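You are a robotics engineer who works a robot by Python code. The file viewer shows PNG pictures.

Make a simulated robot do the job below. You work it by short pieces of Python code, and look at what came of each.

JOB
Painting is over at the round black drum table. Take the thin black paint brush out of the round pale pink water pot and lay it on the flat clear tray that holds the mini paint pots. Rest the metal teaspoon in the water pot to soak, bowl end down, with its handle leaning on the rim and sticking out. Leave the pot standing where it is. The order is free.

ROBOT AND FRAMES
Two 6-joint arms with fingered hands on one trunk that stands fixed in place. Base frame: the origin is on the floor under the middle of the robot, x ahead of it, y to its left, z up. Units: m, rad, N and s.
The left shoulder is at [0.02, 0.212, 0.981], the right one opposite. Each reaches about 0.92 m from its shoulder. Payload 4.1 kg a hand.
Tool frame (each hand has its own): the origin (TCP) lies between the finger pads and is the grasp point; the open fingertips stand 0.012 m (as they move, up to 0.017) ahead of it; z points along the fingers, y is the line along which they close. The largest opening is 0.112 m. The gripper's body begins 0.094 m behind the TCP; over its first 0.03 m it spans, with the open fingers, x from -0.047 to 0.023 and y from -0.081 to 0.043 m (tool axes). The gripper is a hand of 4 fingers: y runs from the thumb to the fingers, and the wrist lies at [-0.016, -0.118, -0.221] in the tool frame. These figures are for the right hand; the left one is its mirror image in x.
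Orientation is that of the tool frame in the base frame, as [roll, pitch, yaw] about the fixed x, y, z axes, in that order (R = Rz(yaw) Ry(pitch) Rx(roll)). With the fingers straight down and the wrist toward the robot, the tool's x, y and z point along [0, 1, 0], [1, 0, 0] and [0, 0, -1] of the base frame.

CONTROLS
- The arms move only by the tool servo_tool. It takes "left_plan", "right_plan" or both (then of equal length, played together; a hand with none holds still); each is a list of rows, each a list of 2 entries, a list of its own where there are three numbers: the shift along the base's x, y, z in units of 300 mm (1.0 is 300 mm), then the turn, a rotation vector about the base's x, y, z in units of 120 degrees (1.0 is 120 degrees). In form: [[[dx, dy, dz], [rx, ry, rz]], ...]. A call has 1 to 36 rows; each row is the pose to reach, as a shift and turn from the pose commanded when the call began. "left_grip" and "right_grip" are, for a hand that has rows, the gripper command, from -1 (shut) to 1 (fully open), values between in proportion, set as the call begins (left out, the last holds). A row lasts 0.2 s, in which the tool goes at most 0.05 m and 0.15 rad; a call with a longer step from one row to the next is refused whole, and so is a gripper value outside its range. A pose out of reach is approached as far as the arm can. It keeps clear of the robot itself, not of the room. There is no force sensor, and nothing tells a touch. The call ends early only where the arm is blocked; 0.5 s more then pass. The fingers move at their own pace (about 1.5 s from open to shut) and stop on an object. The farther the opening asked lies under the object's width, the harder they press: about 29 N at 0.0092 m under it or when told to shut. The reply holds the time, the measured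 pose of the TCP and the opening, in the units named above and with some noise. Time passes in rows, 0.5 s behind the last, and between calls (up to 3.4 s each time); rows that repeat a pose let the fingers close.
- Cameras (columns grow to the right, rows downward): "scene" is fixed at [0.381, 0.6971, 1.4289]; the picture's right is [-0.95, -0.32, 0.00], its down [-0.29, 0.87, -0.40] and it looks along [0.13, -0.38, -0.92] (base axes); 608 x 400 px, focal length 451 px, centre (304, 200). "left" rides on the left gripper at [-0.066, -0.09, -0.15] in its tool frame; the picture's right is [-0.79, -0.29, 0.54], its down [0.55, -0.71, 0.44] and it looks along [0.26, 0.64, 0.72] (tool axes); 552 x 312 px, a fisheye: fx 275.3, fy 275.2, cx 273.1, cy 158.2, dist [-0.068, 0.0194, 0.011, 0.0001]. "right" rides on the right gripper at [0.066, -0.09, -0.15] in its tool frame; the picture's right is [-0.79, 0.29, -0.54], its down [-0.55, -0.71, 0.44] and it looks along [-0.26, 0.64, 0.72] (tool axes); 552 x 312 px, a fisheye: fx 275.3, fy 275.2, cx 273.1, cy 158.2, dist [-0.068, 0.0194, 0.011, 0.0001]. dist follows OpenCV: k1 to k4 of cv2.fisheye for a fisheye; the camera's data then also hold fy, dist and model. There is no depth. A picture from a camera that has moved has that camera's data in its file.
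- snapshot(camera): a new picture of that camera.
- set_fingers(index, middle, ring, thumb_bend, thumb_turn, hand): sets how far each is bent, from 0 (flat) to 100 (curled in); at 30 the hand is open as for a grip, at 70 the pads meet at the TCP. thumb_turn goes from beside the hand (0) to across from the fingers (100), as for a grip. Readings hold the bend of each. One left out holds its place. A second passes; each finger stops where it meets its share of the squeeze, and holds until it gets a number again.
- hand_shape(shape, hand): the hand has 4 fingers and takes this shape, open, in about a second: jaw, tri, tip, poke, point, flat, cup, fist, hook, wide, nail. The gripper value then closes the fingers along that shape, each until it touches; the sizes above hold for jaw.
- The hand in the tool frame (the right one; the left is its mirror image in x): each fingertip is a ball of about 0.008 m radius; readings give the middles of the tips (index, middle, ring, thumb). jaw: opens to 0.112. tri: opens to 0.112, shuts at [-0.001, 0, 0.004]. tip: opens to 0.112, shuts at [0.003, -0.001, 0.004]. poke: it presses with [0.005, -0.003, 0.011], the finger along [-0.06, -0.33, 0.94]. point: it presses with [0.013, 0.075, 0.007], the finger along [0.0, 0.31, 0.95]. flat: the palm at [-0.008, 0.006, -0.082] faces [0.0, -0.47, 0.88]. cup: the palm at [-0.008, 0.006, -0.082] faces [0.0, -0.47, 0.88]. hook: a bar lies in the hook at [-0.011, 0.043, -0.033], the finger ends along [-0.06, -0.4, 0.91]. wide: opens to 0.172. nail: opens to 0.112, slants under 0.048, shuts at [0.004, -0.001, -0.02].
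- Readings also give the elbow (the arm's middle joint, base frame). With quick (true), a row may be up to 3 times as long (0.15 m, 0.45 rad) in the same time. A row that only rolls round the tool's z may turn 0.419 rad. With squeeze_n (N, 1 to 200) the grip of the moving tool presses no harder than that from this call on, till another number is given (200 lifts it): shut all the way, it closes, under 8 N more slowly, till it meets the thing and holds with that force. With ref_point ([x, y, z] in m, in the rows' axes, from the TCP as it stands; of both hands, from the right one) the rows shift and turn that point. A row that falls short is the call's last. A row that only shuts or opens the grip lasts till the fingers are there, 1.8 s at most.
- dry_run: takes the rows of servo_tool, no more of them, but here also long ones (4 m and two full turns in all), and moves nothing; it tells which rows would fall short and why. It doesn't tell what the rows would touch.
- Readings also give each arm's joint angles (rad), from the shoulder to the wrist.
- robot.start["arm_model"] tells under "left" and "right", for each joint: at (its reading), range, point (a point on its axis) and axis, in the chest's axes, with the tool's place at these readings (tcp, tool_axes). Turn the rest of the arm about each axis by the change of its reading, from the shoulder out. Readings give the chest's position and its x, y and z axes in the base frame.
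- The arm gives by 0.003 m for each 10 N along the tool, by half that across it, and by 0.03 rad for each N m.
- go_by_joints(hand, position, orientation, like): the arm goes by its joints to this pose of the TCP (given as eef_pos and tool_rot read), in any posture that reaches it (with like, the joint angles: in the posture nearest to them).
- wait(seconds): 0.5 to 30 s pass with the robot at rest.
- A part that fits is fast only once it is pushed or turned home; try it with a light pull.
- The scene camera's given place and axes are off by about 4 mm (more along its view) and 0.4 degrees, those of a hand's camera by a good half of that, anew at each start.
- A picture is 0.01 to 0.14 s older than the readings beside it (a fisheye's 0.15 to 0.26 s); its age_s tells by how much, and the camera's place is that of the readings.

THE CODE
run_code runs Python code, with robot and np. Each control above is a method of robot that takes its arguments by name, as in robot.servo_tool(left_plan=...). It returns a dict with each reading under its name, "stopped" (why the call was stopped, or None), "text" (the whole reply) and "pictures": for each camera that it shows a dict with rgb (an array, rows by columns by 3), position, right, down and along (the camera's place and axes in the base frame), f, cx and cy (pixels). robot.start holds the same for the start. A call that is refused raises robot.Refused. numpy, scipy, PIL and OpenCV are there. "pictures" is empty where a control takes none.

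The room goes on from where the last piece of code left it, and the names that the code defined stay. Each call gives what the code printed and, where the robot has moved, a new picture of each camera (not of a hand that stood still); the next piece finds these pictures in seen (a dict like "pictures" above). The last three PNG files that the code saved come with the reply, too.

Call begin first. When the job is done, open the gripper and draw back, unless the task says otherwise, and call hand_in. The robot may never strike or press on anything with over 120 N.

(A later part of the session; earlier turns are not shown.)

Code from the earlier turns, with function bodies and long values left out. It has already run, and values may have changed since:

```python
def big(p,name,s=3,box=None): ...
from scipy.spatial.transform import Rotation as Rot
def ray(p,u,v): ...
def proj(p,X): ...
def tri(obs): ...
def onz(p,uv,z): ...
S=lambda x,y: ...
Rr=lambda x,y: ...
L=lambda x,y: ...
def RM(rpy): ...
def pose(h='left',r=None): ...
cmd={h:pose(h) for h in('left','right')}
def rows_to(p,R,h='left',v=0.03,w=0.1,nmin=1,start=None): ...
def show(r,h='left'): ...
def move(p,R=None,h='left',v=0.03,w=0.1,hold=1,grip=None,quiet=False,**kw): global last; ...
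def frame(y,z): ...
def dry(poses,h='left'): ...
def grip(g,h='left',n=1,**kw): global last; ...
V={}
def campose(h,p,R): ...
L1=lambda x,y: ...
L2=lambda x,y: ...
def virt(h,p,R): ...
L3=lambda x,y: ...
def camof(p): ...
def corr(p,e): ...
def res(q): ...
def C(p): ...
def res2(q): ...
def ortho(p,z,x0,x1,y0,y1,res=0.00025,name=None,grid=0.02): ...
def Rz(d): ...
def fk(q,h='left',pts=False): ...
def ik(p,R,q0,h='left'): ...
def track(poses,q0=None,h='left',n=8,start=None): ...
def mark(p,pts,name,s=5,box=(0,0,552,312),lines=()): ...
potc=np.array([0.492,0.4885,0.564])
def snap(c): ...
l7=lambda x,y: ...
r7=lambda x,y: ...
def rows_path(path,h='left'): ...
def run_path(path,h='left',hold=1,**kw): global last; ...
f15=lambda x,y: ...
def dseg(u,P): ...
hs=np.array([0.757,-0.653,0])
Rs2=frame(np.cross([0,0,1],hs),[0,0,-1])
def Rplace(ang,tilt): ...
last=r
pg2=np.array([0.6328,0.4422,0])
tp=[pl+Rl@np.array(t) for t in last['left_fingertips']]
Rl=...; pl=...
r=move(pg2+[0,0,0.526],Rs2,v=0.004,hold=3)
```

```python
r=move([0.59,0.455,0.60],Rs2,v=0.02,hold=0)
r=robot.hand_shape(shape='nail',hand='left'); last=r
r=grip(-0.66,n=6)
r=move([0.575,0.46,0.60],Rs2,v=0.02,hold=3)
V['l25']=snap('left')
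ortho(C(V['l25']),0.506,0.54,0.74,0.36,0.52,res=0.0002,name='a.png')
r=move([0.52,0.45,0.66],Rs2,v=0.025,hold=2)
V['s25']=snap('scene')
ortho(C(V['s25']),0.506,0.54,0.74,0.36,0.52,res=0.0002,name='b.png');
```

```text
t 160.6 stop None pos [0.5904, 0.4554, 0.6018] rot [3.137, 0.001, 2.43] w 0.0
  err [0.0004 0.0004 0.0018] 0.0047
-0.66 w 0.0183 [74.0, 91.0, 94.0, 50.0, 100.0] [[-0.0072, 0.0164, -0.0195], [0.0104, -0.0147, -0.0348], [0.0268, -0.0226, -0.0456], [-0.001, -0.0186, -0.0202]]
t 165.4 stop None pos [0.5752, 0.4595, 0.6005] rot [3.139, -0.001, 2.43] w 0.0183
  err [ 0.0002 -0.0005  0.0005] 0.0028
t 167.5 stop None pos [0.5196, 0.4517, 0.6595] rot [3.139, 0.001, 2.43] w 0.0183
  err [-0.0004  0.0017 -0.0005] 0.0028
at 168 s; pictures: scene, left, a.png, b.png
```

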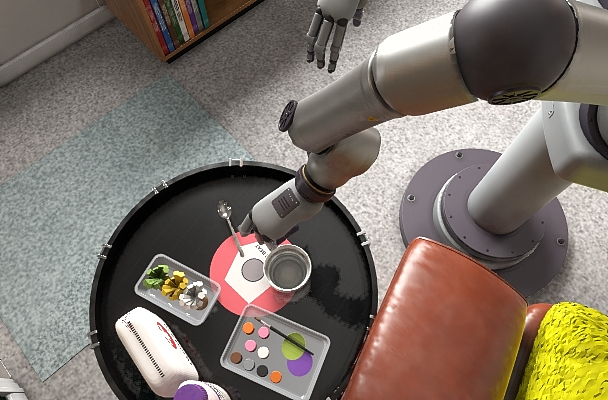

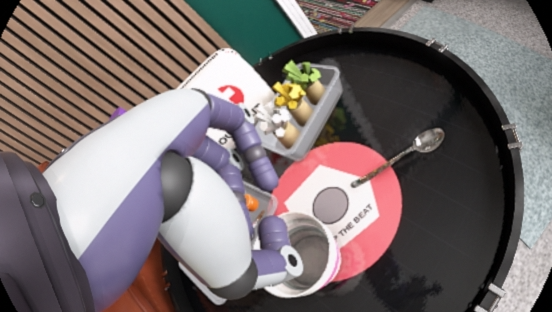

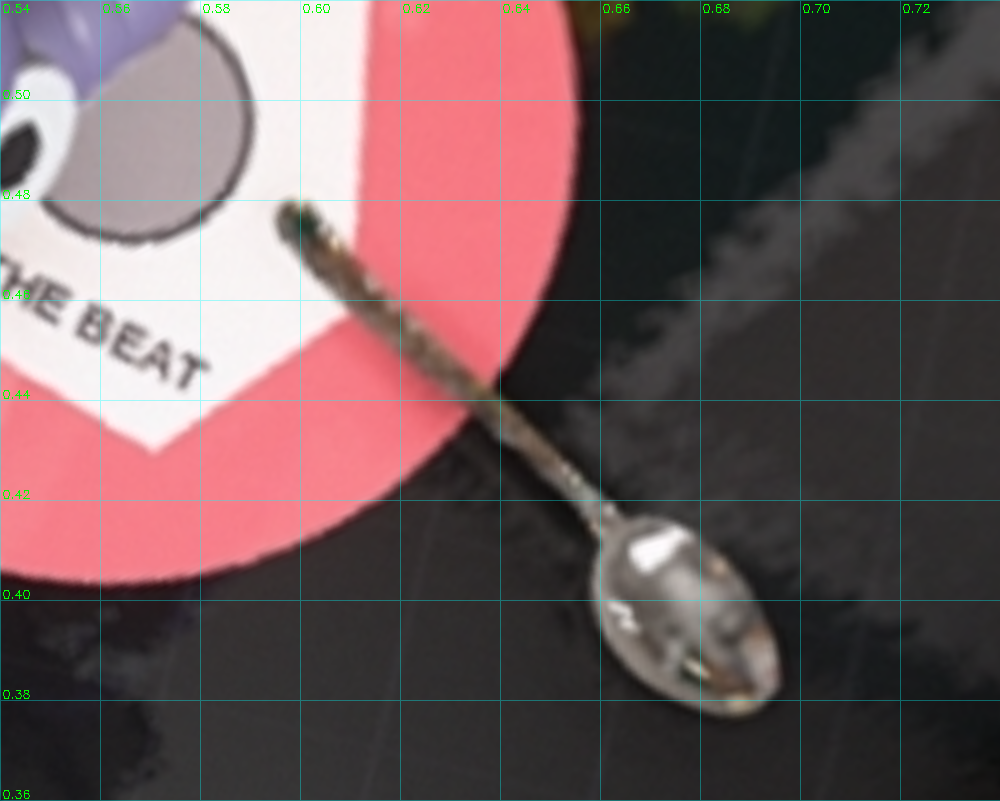

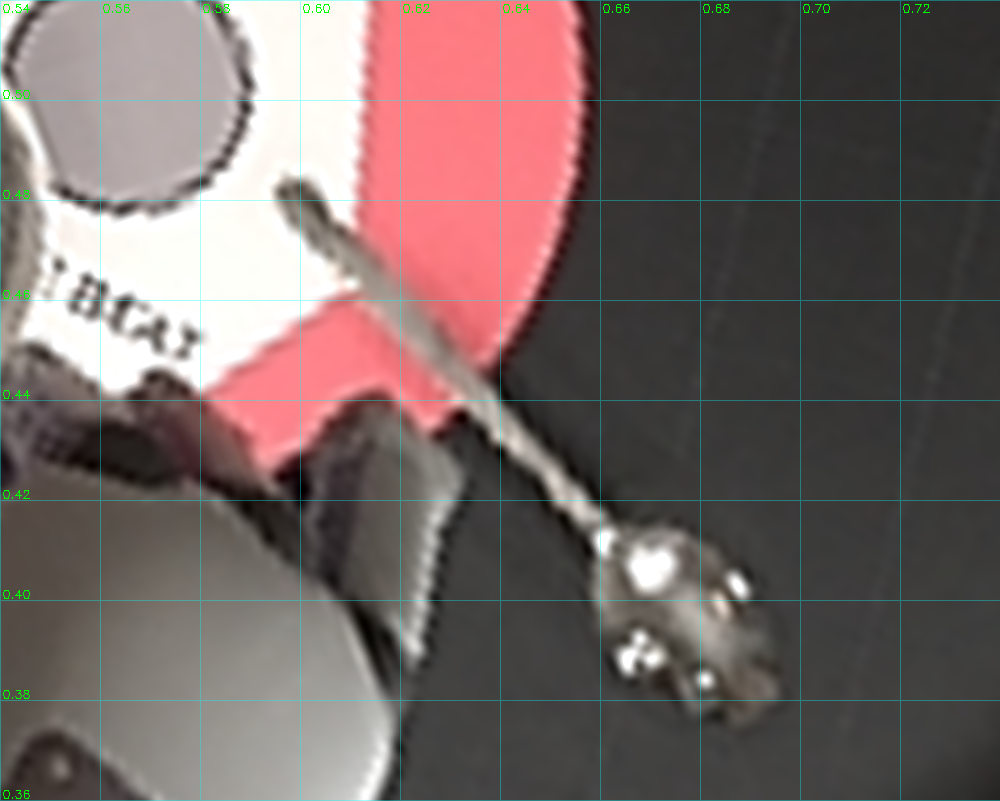

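```python
h3,Rs3=Rplace(-35,0)
gp=np.array([0.6345,0.442,0]); ps3=gp-Rs3@np.array([-0.0040,-0.0017,0]); print(ps3)
r=move(ps3+[0,0,0.56],Rs3,v=0.03,hold=0)
r=move(ps3+[0,0,0.494],Rs3,v=0.012,hold=2)
for z in(0.491,0.4895,0.488):
    r=move(ps3+[0,0,z],Rs3,hold=2,quiet=True)
    pl,Rl=pose(); e=pl[2]-z
    print(z,pl,round(e,4),r['left_tool_rot'],r['left_fingertips'][0],r['left_fingertips'][3],r['left_grip_width'])
V['l26']=snap('left')
big(V['l26'],'a.png',5,(220,110,440,290))
```

```text
[0.6322 0.4457 0.    ]
t 171.2 stop None pos [0.6313, 0.4479, 0.56] rot [3.141, 0.001, 2.528] w 0.0183
  err [-0.0009  0.0022  0.    ] 0.003
t 172.9 stop None pos [0.631, 0.4444, 0.4943] rot [3.14, 0.001, 2.526] w 0.0183
  err [-0.0012 -0.0013  0.0003] 0.0051
0.491 [0.6318 0.4456 0.4909] -0.0001 [3.14, 0.001, 2.526] [-0.0072, 0.0164, -0.0195] [-0.001, -0.0186, -0.0202] 0.0183
0.4895 [0.6315 0.4446 0.4896] 0.0001 [3.14, 0.001, 2.526] [-0.0072, 0.0164, -0.0195] [-0.001, -0.0186, -0.0202] 0.0183
0.488 [0.6323 0.4462 0.4884] 0.0004 [3.139, 0.001, 2.526] [-0.0082, 0.0159, -0.0203] [-0.001, -0.0186, -0.0202] 0.0188
at 175 s; pictures: scene, left, a.png
```

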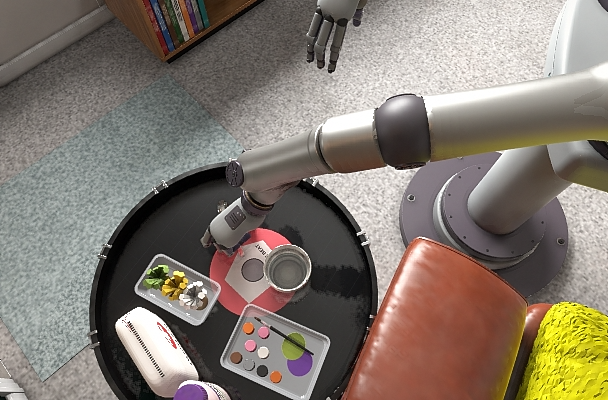

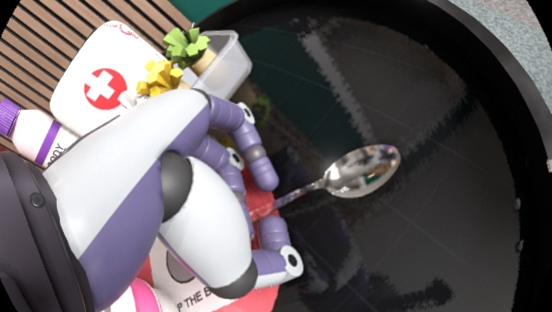

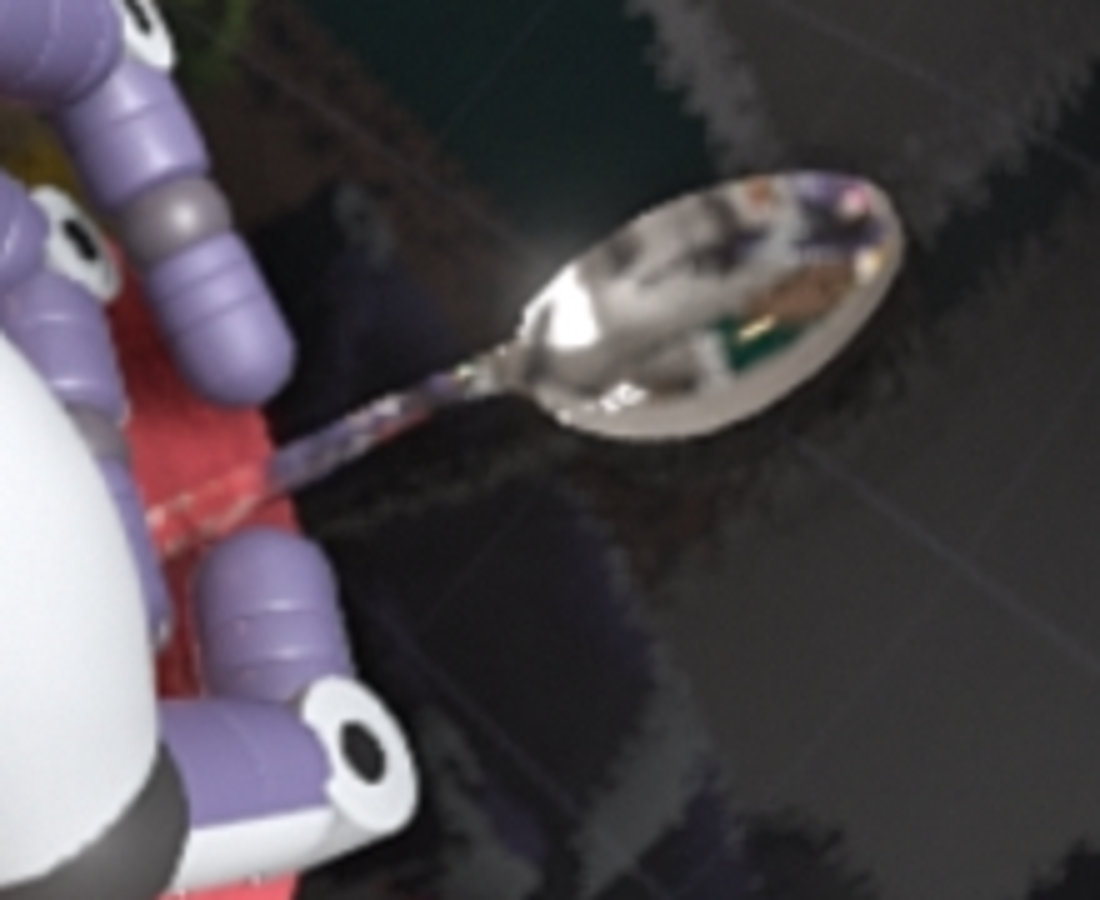

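```python
r=move(ps3+[0,0,0.4868],Rs3,hold=1)
r=grip(-1,squeeze_n=5)
r=grip(-1,n=3)
V['l27']=snap('left')
r=move(ps3+[0,0,0.508],Rs3,v=0.007,hold=3)
print(r['left_fingertips'])
V['l28']=snap('left')
big(V['l27'],'a.png',5,(220,110,440,290));big(V['l28'],'b.png',5,(220,110,440,290))
```

```text
t 177.5 stop None pos [0.6323, 0.4461, 0.4887] rot [3.137, 0.004, 2.528] w 0.0184
  err [0.0001 0.0004 0.0019] 0.0067
-1 w 0.0045 [78.0, 92.0, 95.0, 50.0, 100.0] [[-0.0074, 0.0061, -0.0205], [0.0107, -0.0165, -0.0371], [0.0266, -0.0225, -0.048], [-0.001, -0.0123, -0.0206]]
-1 w 0.0024 [78.0, 99.0, 100.0, 100.0, 100.0] [[-0.0074, 0.0061, -0.0205], [0.0109, -0.0204, -0.0501], [0.0272, -0.0242, -0.0605], [-0.0011, -0.0107, -0.0206]]
t 181.5 stop None pos [0.633, 0.4446, 0.5077] rot [3.141, 0.003, 2.527] w 0.0
  err [ 0.0008 -0.0011 -0.0003] 0.0048
[[-0.0075, 0.0044, -0.0189], [0.0115, -0.0199, -0.0517], [0.0279, -0.0242, -0.0615], [-0.0007, -0.0093, -0.0209]]
at 182 s; pictures: scene, left, a.png, b.png
```

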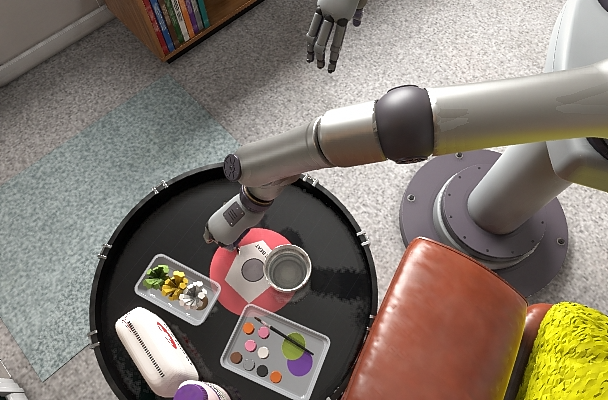

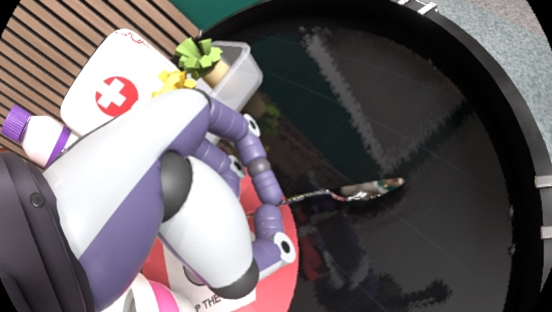

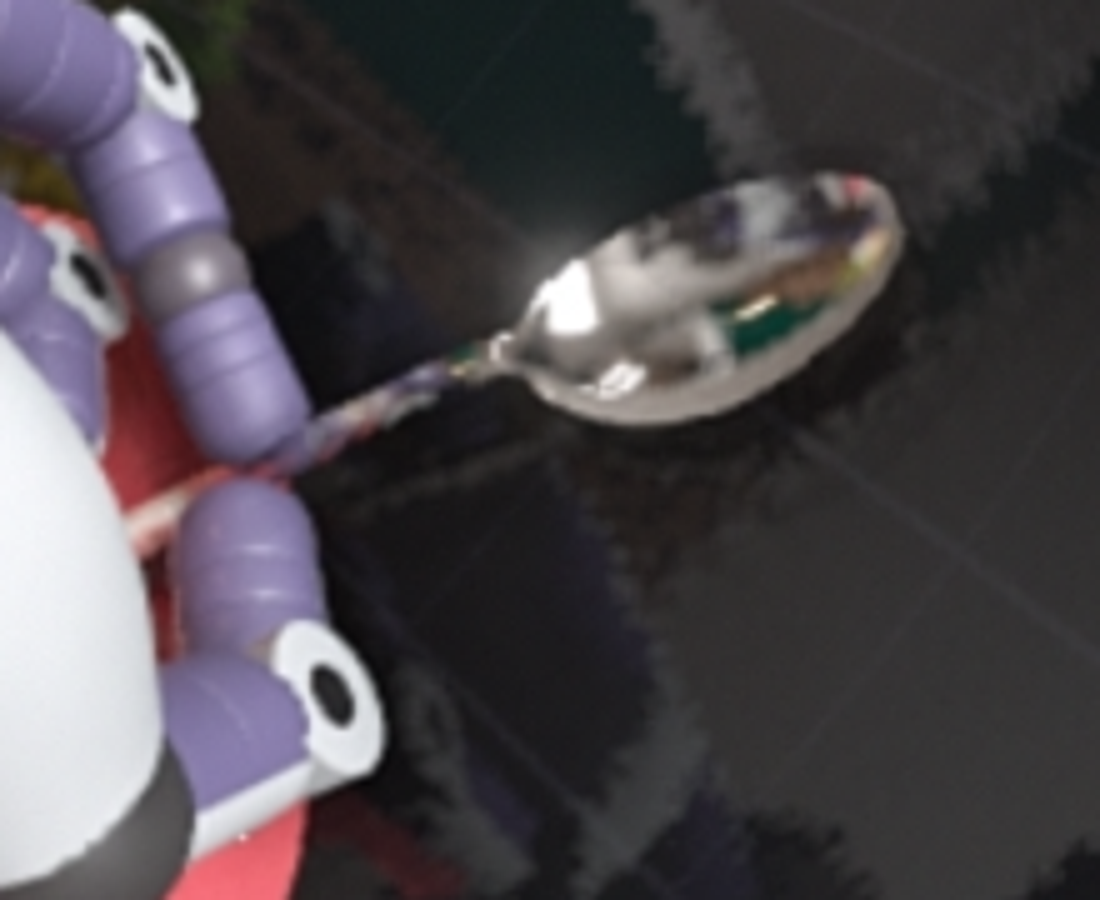

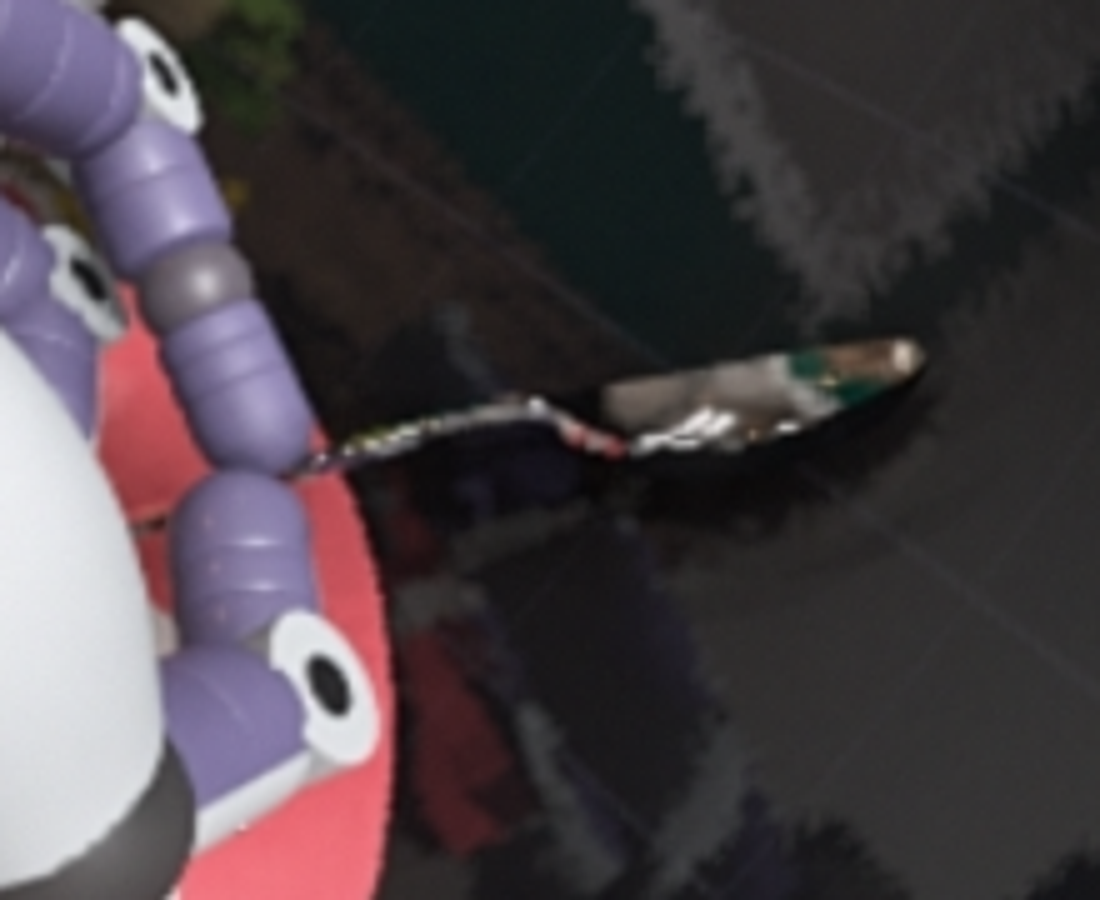

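```python
r=move(ps3+[0,0,0.523],Rs3,v=0.005,hold=4)
print(r['left_fingertips'])
V['l29']=snap('left'); V['r29']=snap('right'); V['s29']=snap('scene')
big(V['l29'],'a.png',5,(220,110,440,290)); big(V['r29'],'b.png',9,(220,40,340,140)); big(V['s29'],'c.png',8,(180,180,300,290))
```

```text
t 185.2 stop None pos [0.6339, 0.4459, 0.5226] rot [3.141, 0.003, 2.527] w 0.0
  err [ 0.0017  0.0002 -0.0004] 0.0048
[[-0.0075, 0.0044, -0.0189], [0.0115, -0.0199, -0.0517], [0.0279, -0.0242, -0.0615], [-0.0007, -0.0093, -0.0209]]
at 185 s; pictures: scene, left, a.png, b.png, c.png
```

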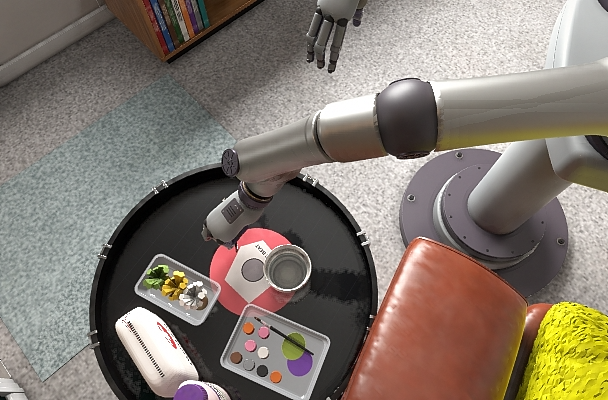

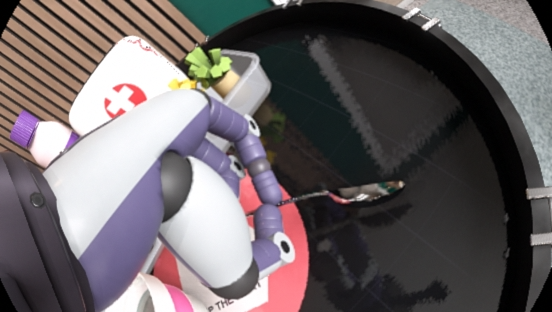

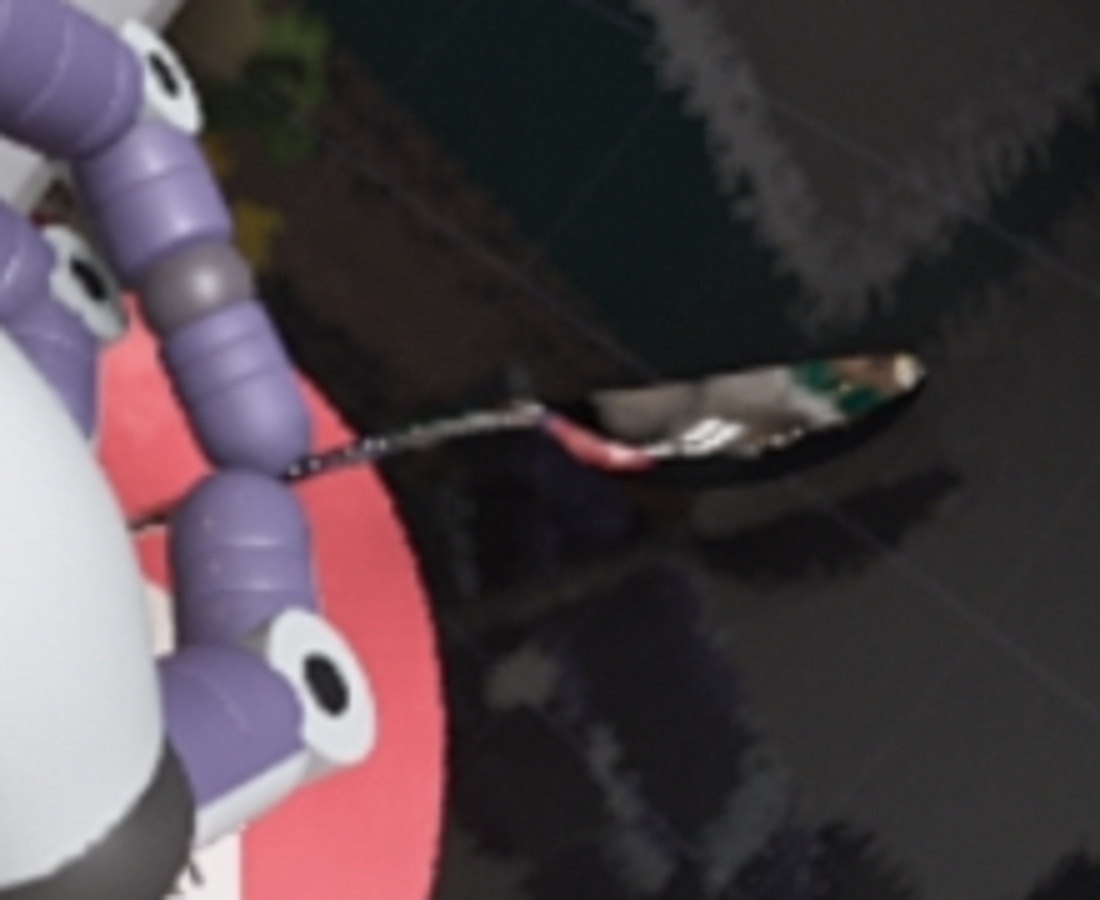

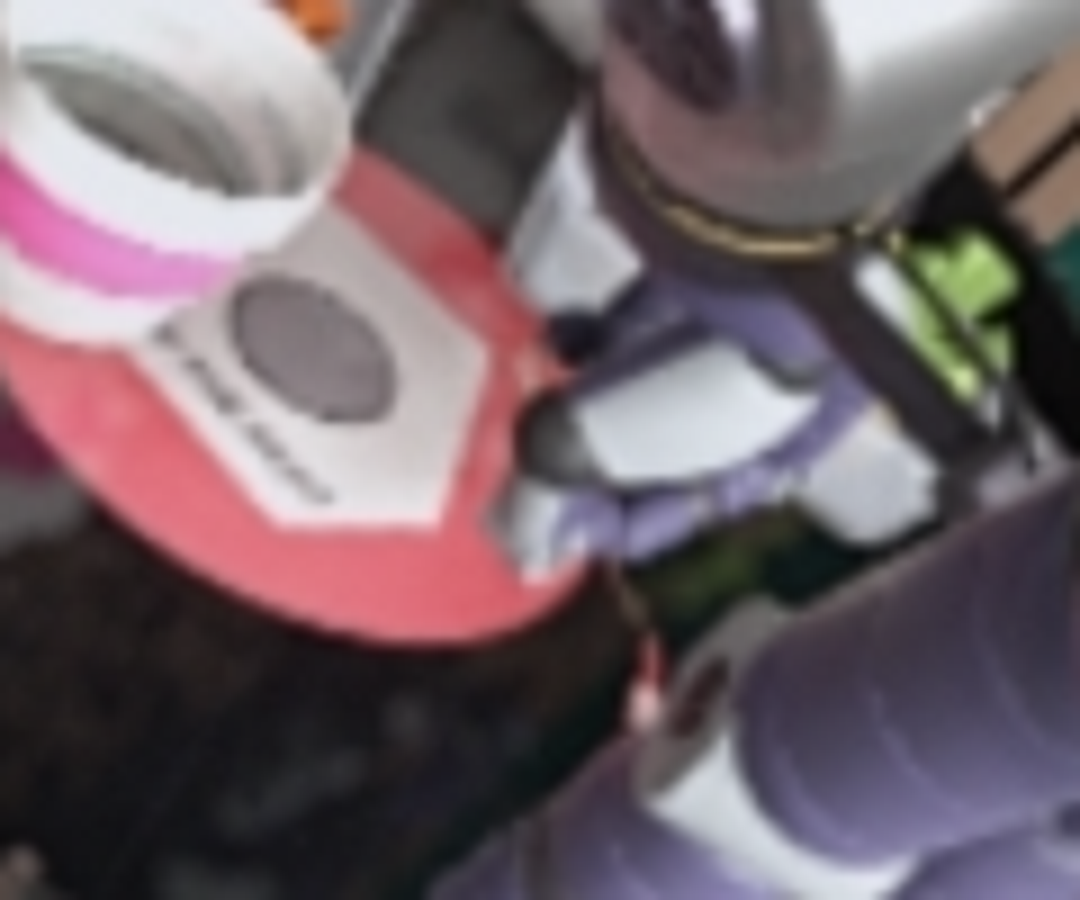

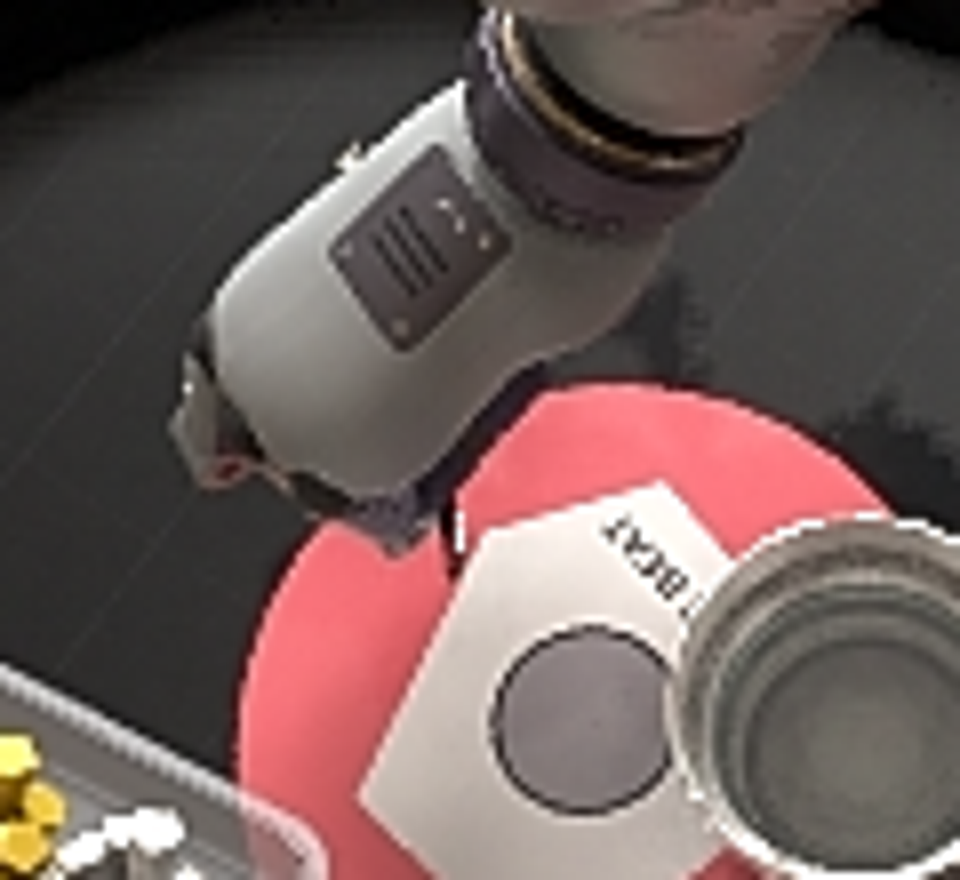

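```python
pl,Rl=pose()
l29=lambda x,y:(C(V['l29']),(220+x/5,110+y/5)); s29=lambda x,y:(C(V['s29']),(180+x/8,180+y/8)); r29=lambda x,y:(C(V['r29']),(220+x/9,40+y/9))
T,e=tri([l29(925,372),s29(345,148)]); print('tip',T,Rl.T@(T-pl),e)
N,e=tri([l29(535,408),r29(648,632)]); print('neck',N,Rl.T@(N-pl),e)
H,e=tri([s29(455,578),r29(528,345)]); print('end',H,Rl.T@(H-pl),e)
gt=np.array([-0.004,-0.0025,-0.017]); G=pl+Rl@gt
print(proj(C(V['l29']),G)*5-[1100,550])
for name,uv,dist in (('tip',l29(925,372),0.084),('bend',l29(535,408),0.036)):
    o,d=ray(uv[0],*uv[1]); b=(o-G)@d; c=(o-G)@(o-G)-dist**2; disc=b*b-c
    print(name,disc,[Rl.T@(o+d*(-b+s*np.sqrt(max(disc,0)))-pl) for s in(1,-1)])
print(np.linalg.norm(T-H))
```

```text
tip [0.683  0.3765 0.5192] [-0.0801 -0.0284  0.0036] [0.0021, 0.0021]
neck [0.652  0.4093 0.5472] [-0.036  -0.0194 -0.0245] [0.0026, 0.0026]
end [0.6046 0.487  0.5466] [ 0.0476  0.0167 -0.0241] [0.0019, 0.0019]
[270.818  465.6368]
tip 0.0005878535816389273 [array([-0.0792, -0.0267,  0.0116]), array([-0.0748, -0.0446, -0.0332])]
bend 0.00016597797858825328 [array([-0.0331, -0.0034,  0.0042]), array([-0.0374, -0.0159, -0.0179])]
0.13818635359867396
at 185 s; pictures: none, as the robot has not moved
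```

```python
def onx(uv,x):
    o,d=ray(uv[0],*uv[1]); ot=Rl.T@(o-pl); dt=Rl.T@d; return ot+dt*(x-ot[0])/dt[0]
HP={'thIP':(onx(l29(325,688),-0.009)+[0.009,0,0],0.012),'inDIP':(onx(l29(195,280),-0.009),0.009),'inPIP':(onx(l29(165,72),-0.020)+[0.009,0,0],0.012),
    'thMP':(onx((C(V['l29']),(240,287)),-0.002),0.014),'thtip':(np.array([-0.001,-0.01,-0.021]),0.01),'intip':(np.array([-0.0075,0.005,-0.02]),0.01),'cam':(np.array([-0.066,-0.09,-0.15]),0.03)}
for k,v in HP.items(): print(k,v)
tipT=np.array([-0.080,-0.027,0.007]); endT=np.array([0.0476,0.0167,-0.024]); sT=(tipT-endT)/np.linalg.norm(tipT-endT)
sW=Rs3@sT; hW=np.r_[sW[:2],0]; hW/=np.linalg.norm(hW); print(sW,np.degrees(np.arcsin(-sW[2])),np.degrees(np.arctan2(hW[1],hW[0])))
axT=np.cross([0,0,1],hW)
def Rfin(ang,roll=0):
    R=Rot.from_rotvec(axT*(np.radians(ang)-np.arcsin(-sW[2]))).as_matrix()@Rs3
    return R@Rot.from_rotvec(sT*np.radians(roll)).as_matrix()
def clear(p,R):
    out={}
    for k,(x,rad) in HP.items():
        X=p+R@x; rr=np.linalg.norm(X[:2]-potc[:2]); out[k]=round(float(np.hypot(rr-0.046,max(X[2]-0.564,0))-rad-0.001),3)
    return out
for ang in(52,57,62):
  for roll in(-20,0,20):
    R=Rfin(ang,roll); tipW=np.r_[potc[:2]+hW[:2]*0.022,0.511]; p=tipW-R@tipT
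    print(ang,roll,p,clear(p,R))
```

```text
thIP (array([-0.    , -0.0406, -0.0344]), 0.012)
inDIP (array([-0.009 ,  0.0174, -0.0315]), 0.009)
inPIP (array([-0.011 ,  0.038 , -0.0442]), 0.012)
thMP (array([-0.002 , -0.0625, -0.0697]), 0.014)
thtip (array([-0.001, -0.01 , -0.021]), 0.01)
intip (array([-0.0075,  0.005 , -0.02  ]), 0.01)
cam (array([-0.066, -0.09 , -0.15 ]), 0.03)
[ 0.5742 -0.7875 -0.224 ] 12.944127235781695 -53.905126377135616
52 -20 [0.4657 0.5169 0.5702] {'thIP': 0.023, 'inDIP': 0.017, 'inPIP': 0.02, 'thMP': 0.041, 'thtip': 0.021, 'intip': 0.014, 'cam': 0.085}
52 0 [0.4686 0.5199 0.5696] {'thIP': 0.012, 'inDIP': 0.025, 'inPIP': 0.028, 'thMP': 0.034, 'thtip': 0.018, 'intip': 0.018, 'cam': 0.084}
52 20 [0.4723 0.522  0.57  ] {'thIP': 0.002, 'inDIP': 0.033, 'inPIP': 0.039, 'thMP': 0.028, 'thtip': 0.013, 'intip': 0.02, 'cam': 0.084}
57 -20 [0.4689 0.5126 0.5752] {'thIP': 0.024, 'inDIP': 0.022, 'inPIP': 0.023, 'thMP': 0.04, 'thtip': 0.028, 'intip': 0.021, 'cam': 0.087}
57 0 [0.4718 0.5156 0.5747] {'thIP': 0.014, 'inDIP': 0.03, 'inPIP': 0.031, 'thMP': 0.035, 'thtip': 0.025, 'intip': 0.025, 'cam': 0.087}
57 20 [0.4754 0.5176 0.5751] {'thIP': 0.005, 'inDIP': 0.038, 'inPIP': 0.041, 'thMP': 0.03, 'thtip': 0.02, 'intip': 0.027, 'cam': 0.087}
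62 -20 [0.4723 0.5079 0.5798] {'thIP': 0.023, 'inDIP': 0.026, 'inPIP': 0.026, 'thMP': 0.04, 'thtip': 0.035, 'intip': 0.028, 'cam': 0.091}
62 0 [0.4752 0.5109 0.5794] {'thIP': 0.016, 'inDIP': 0.033, 'inPIP': 0.033, 'thMP': 0.036, 'thtip': 0.031, 'intip': 0.031, 'cam': 0.09}
62 20 [0.4788 0.513  0.5796] {'thIP': 0.008, 'inDIP': 0.04, 'inPIP': 0.041, 'thMP': 0.031, 'thtip': 0.026, 'intip': 0.034, 'cam': 0.09}
at 185 s; pictures: none, as the robot has not moved
```

```python
p0,R0=cmd['left']; tip0=p0+R0@tipT
R55=Rfin(55,-6); rv=Rot.from_matrix(R55@R0.T).as_rotvec()
tip1=tip0+[-0.03,0.01,0.012]
path=[]
for s_ in np.linspace(0,1,21)[1:]:
    u=0.5-0.5*np.cos(np.pi*s_)
    R=Rot.from_rotvec(rv*u).as_matrix()@R0; path.append((tip0+(tip1-tip0)*u-R@tipT,R))
print(path[-1][0],campose('left',*path[-1]))
d=robot.dry_run(left_plan=rows_path(path))['text']; print(d)
if 'every row' in d: run_path(path,hold=2)
print(last['left_fingertips'])
V['l30']=snap('left'); V['r30']=snap('right'); V['s30']=snap('scene')
pl,Rl=pose(); sp=[pl+Rl@x for x in(tipT,endT)]
mark(C(V['l30']),sp,'a.png',5,(220,110,440,290)); mark(C(V['r30']),sp,'b.png',9,(200,20,340,140)); mark(C(V['s30']),sp,'c.png',8,(180,180,320,300))
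```

```text
[0.6168 0.4335 0.5898] [0.6817 0.2665 0.6431]
left hand would fall short: row 19, 20 (row 19: joint 3 at its end (1 is at the shoulder); short by 0.003 m and 0.052 rad; another posture of the arm reaches the last pose)
left fingertips at the last pose, as now bent (base frame): [[0.633, 0.426, 0.6], [0.623, 0.396, 0.632], [0.614, 0.394, 0.65], [0.622, 0.415, 0.603]]
[[-0.0075, 0.0044, -0.0189], [0.0115, -0.0199, -0.0517], [0.0279, -0.0242, -0.0615], [-0.0007, -0.0093, -0.0209]]
at 188 s; pictures: scene, a.png, b.png, c.png
```

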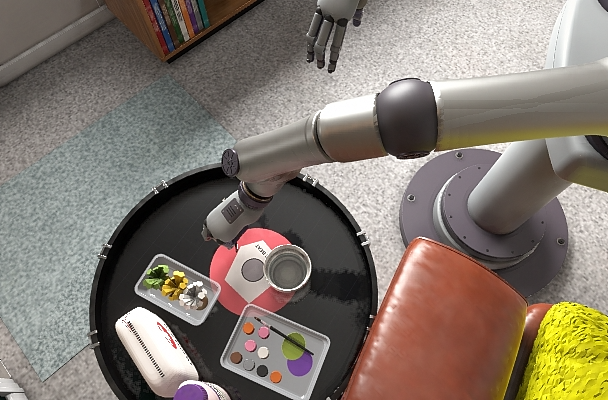

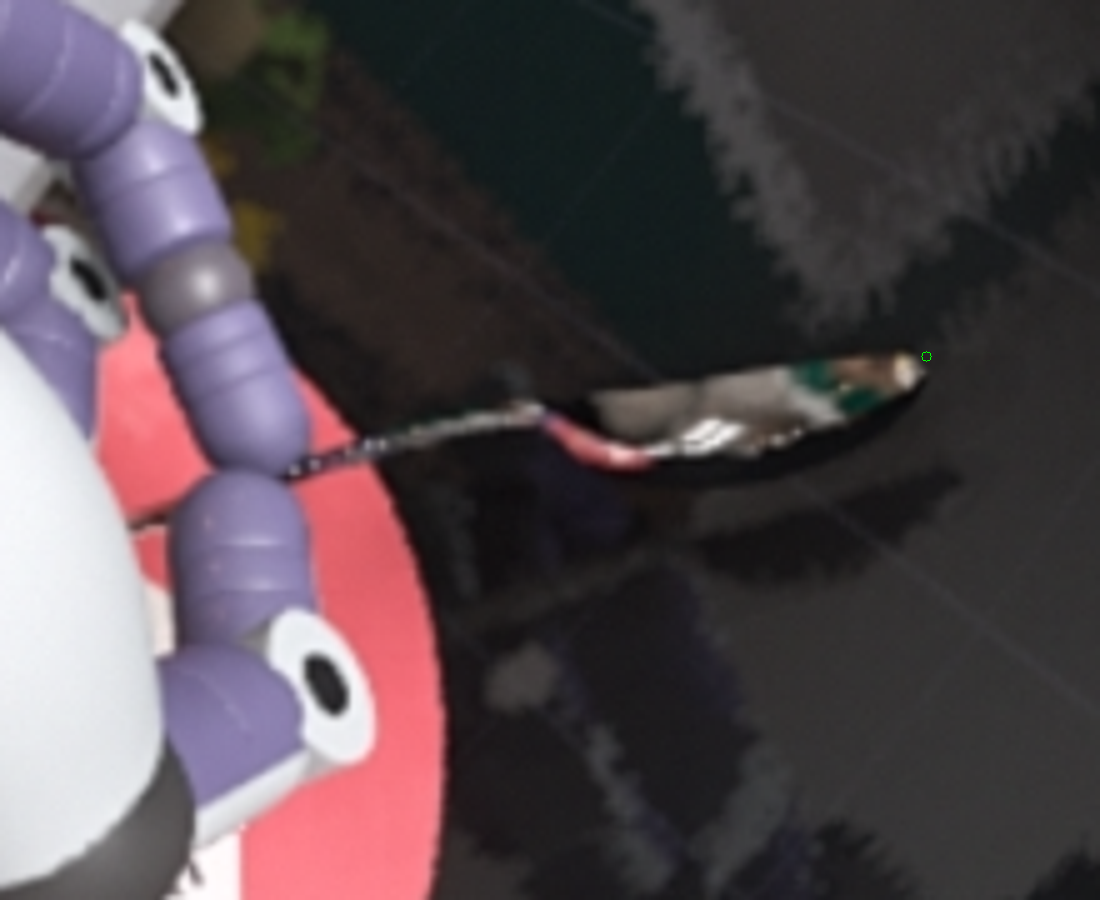

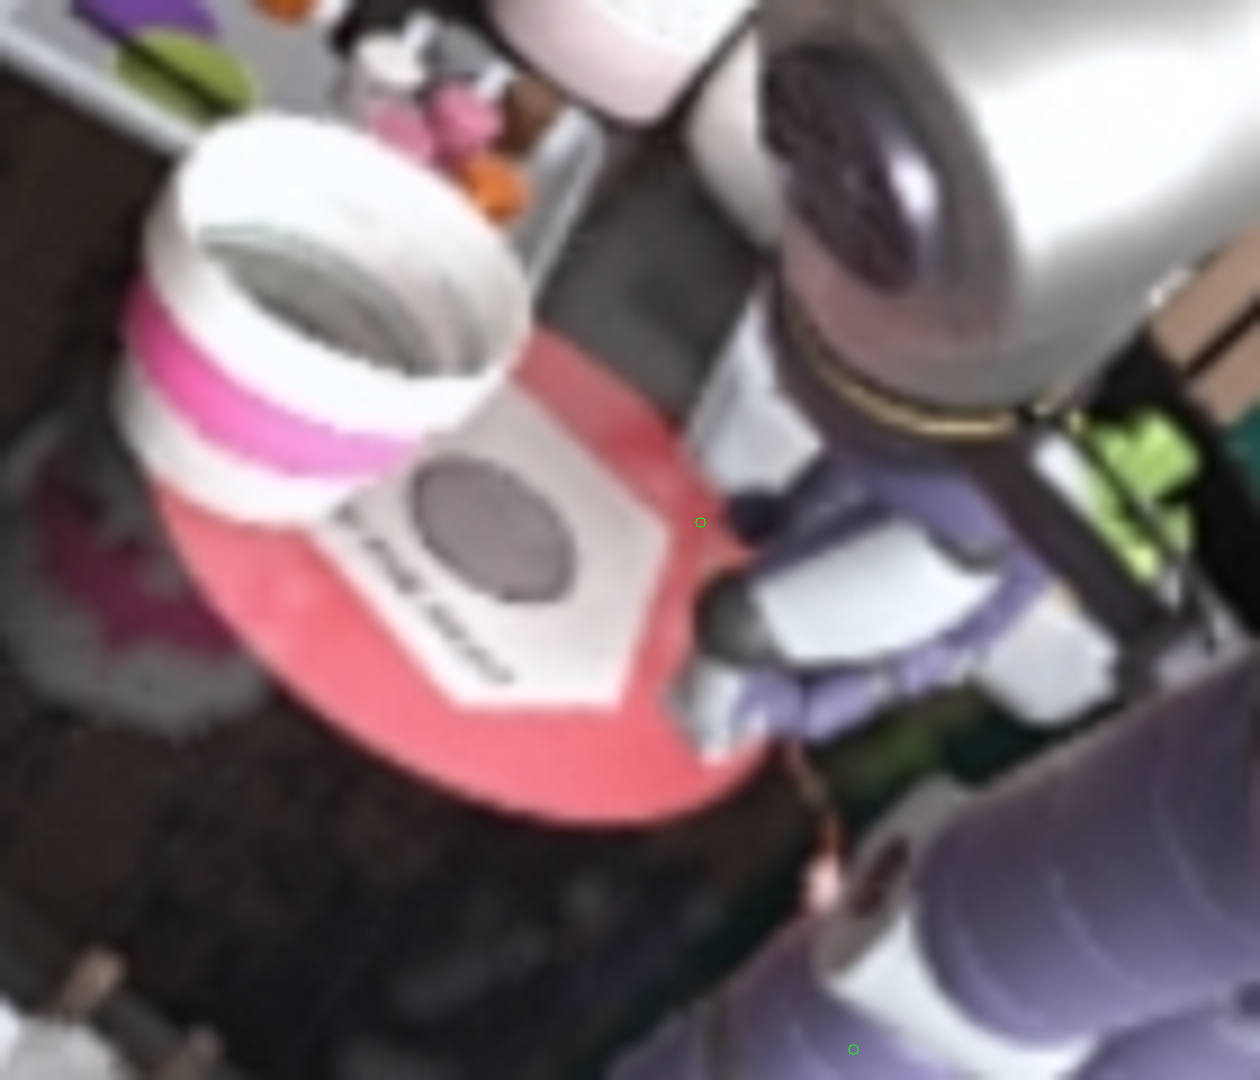

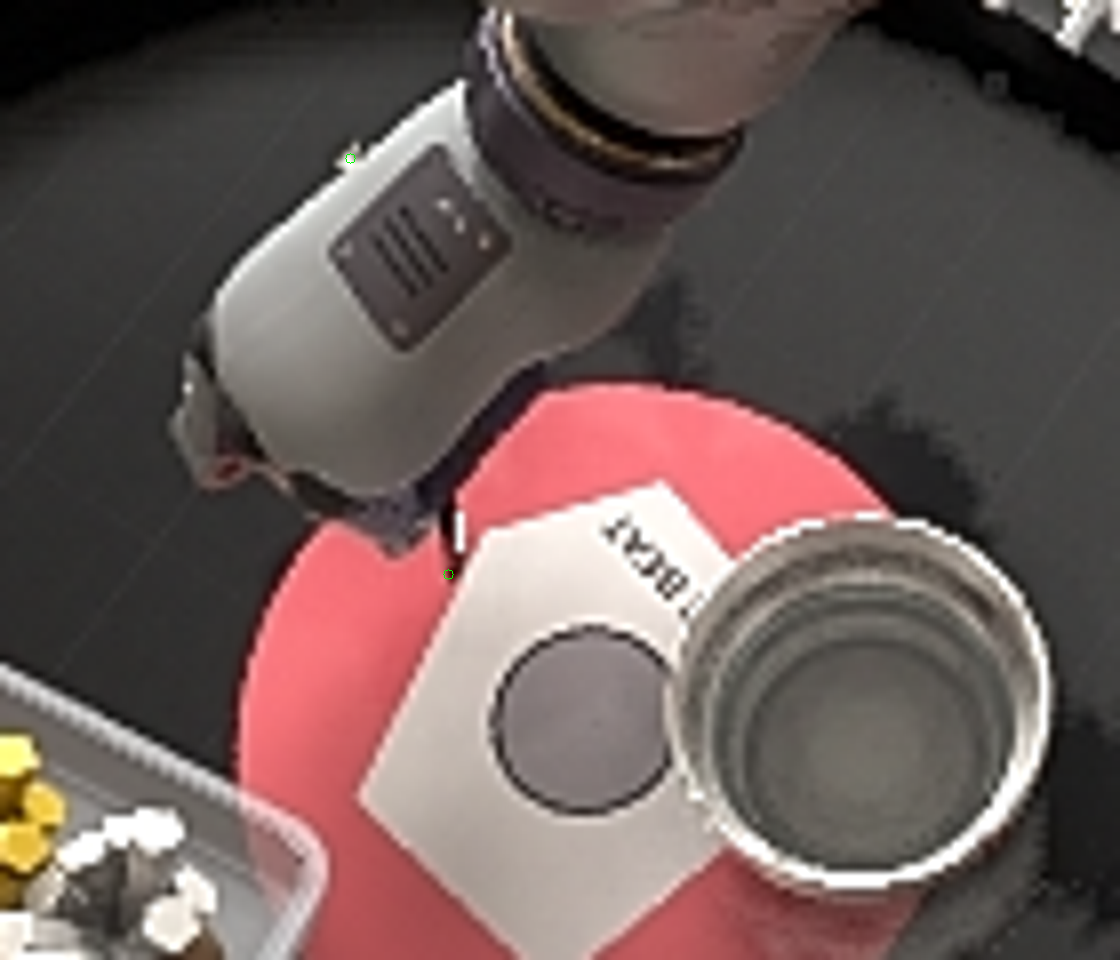

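```python
R55=Rz(-8)@Rfin(55,-6); hW2=Rz(-8)@hW; rv=Rot.from_matrix(R55@R0.T).as_rotvec()
tip1=np.array([0.585,0.415,0.55])
path=[]
for s_ in np.linspace(0,1,27)[1:]:
    u=0.5-0.5*np.cos(np.pi*s_)
    R=Rot.from_rotvec(rv*u).as_matrix()@R0; path.append((tip0+(tip1-tip0)*u-R@tipT,R))
HP['end']=(endT,0.004); HP['ring']=(np.array([0.03,0.0,-0.04]),0.015); HP['tip']=(tipT,0.015)
print(min(min(clear(p,R).values()) for p,R in path))
print([x[0].tolist() for x in track(path,n=1)[::5]])
d=robot.dry_run(left_plan=rows_path(path))['text']; print(d)
if 'every row' in d: run_path(path,hold=2)
print(last['left_fingertips'])
V['l30']=snap('left'); V['r30']=snap('right'); V['s30']=snap('scene')
pl,Rl=pose(); sp=[pl+Rl@x for x in(tipT,endT)]
mark(C(V['l30']),sp,'a.png',5,(220,110,440,290)); mark(C(V['r30']),sp,'b.png',9,(200,20,340,140)); mark(C(V['s30']),sp,'c.png',8,(180,180,320,300))
```

```text
0.045
[[0.4, 1.4, 0.0, 0.86, 1.68, -0.58, -1.47], [0.38, 1.38, 0.0, 0.9, 1.65, -0.66, -1.48], [0.32, 1.35, 0.0, 0.95, 1.59, -0.84, -1.51], [0.27, 1.35, 0.0, 0.99, 1.53, -1.04, -1.58], [0.23, 1.36, 0.0, 1.0, 1.49, -1.19, -1.64], [0.22, 1.37, 0.0, 1.0, 1.47, -1.24, -1.67]]
every row is in reach
left fingertips at the last pose, as now bent (base frame): [[0.572, 0.456, 0.622], [0.557, 0.428, 0.654], [0.548, 0.427, 0.672], [0.559, 0.446, 0.625]]
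t 195.2 stop None pos [0.5574, 0.4642, 0.6115] rot [2.926, -0.712, 2.537] w 0.0
  err [ 0.0011 -0.0011 -0.0003] 0.0026 [0.218, 1.377, 0.0, 0.988, 1.473, -1.241, -1.67]
[[-0.0072, 0.0047, -0.02], [0.0115, -0.0199, -0.0517], [0.0279, -0.0242, -0.0615], [-0.0002, -0.0104, -0.0215]]
at 195 s; pictures: scene, left, a.png, b.png, c.png
```

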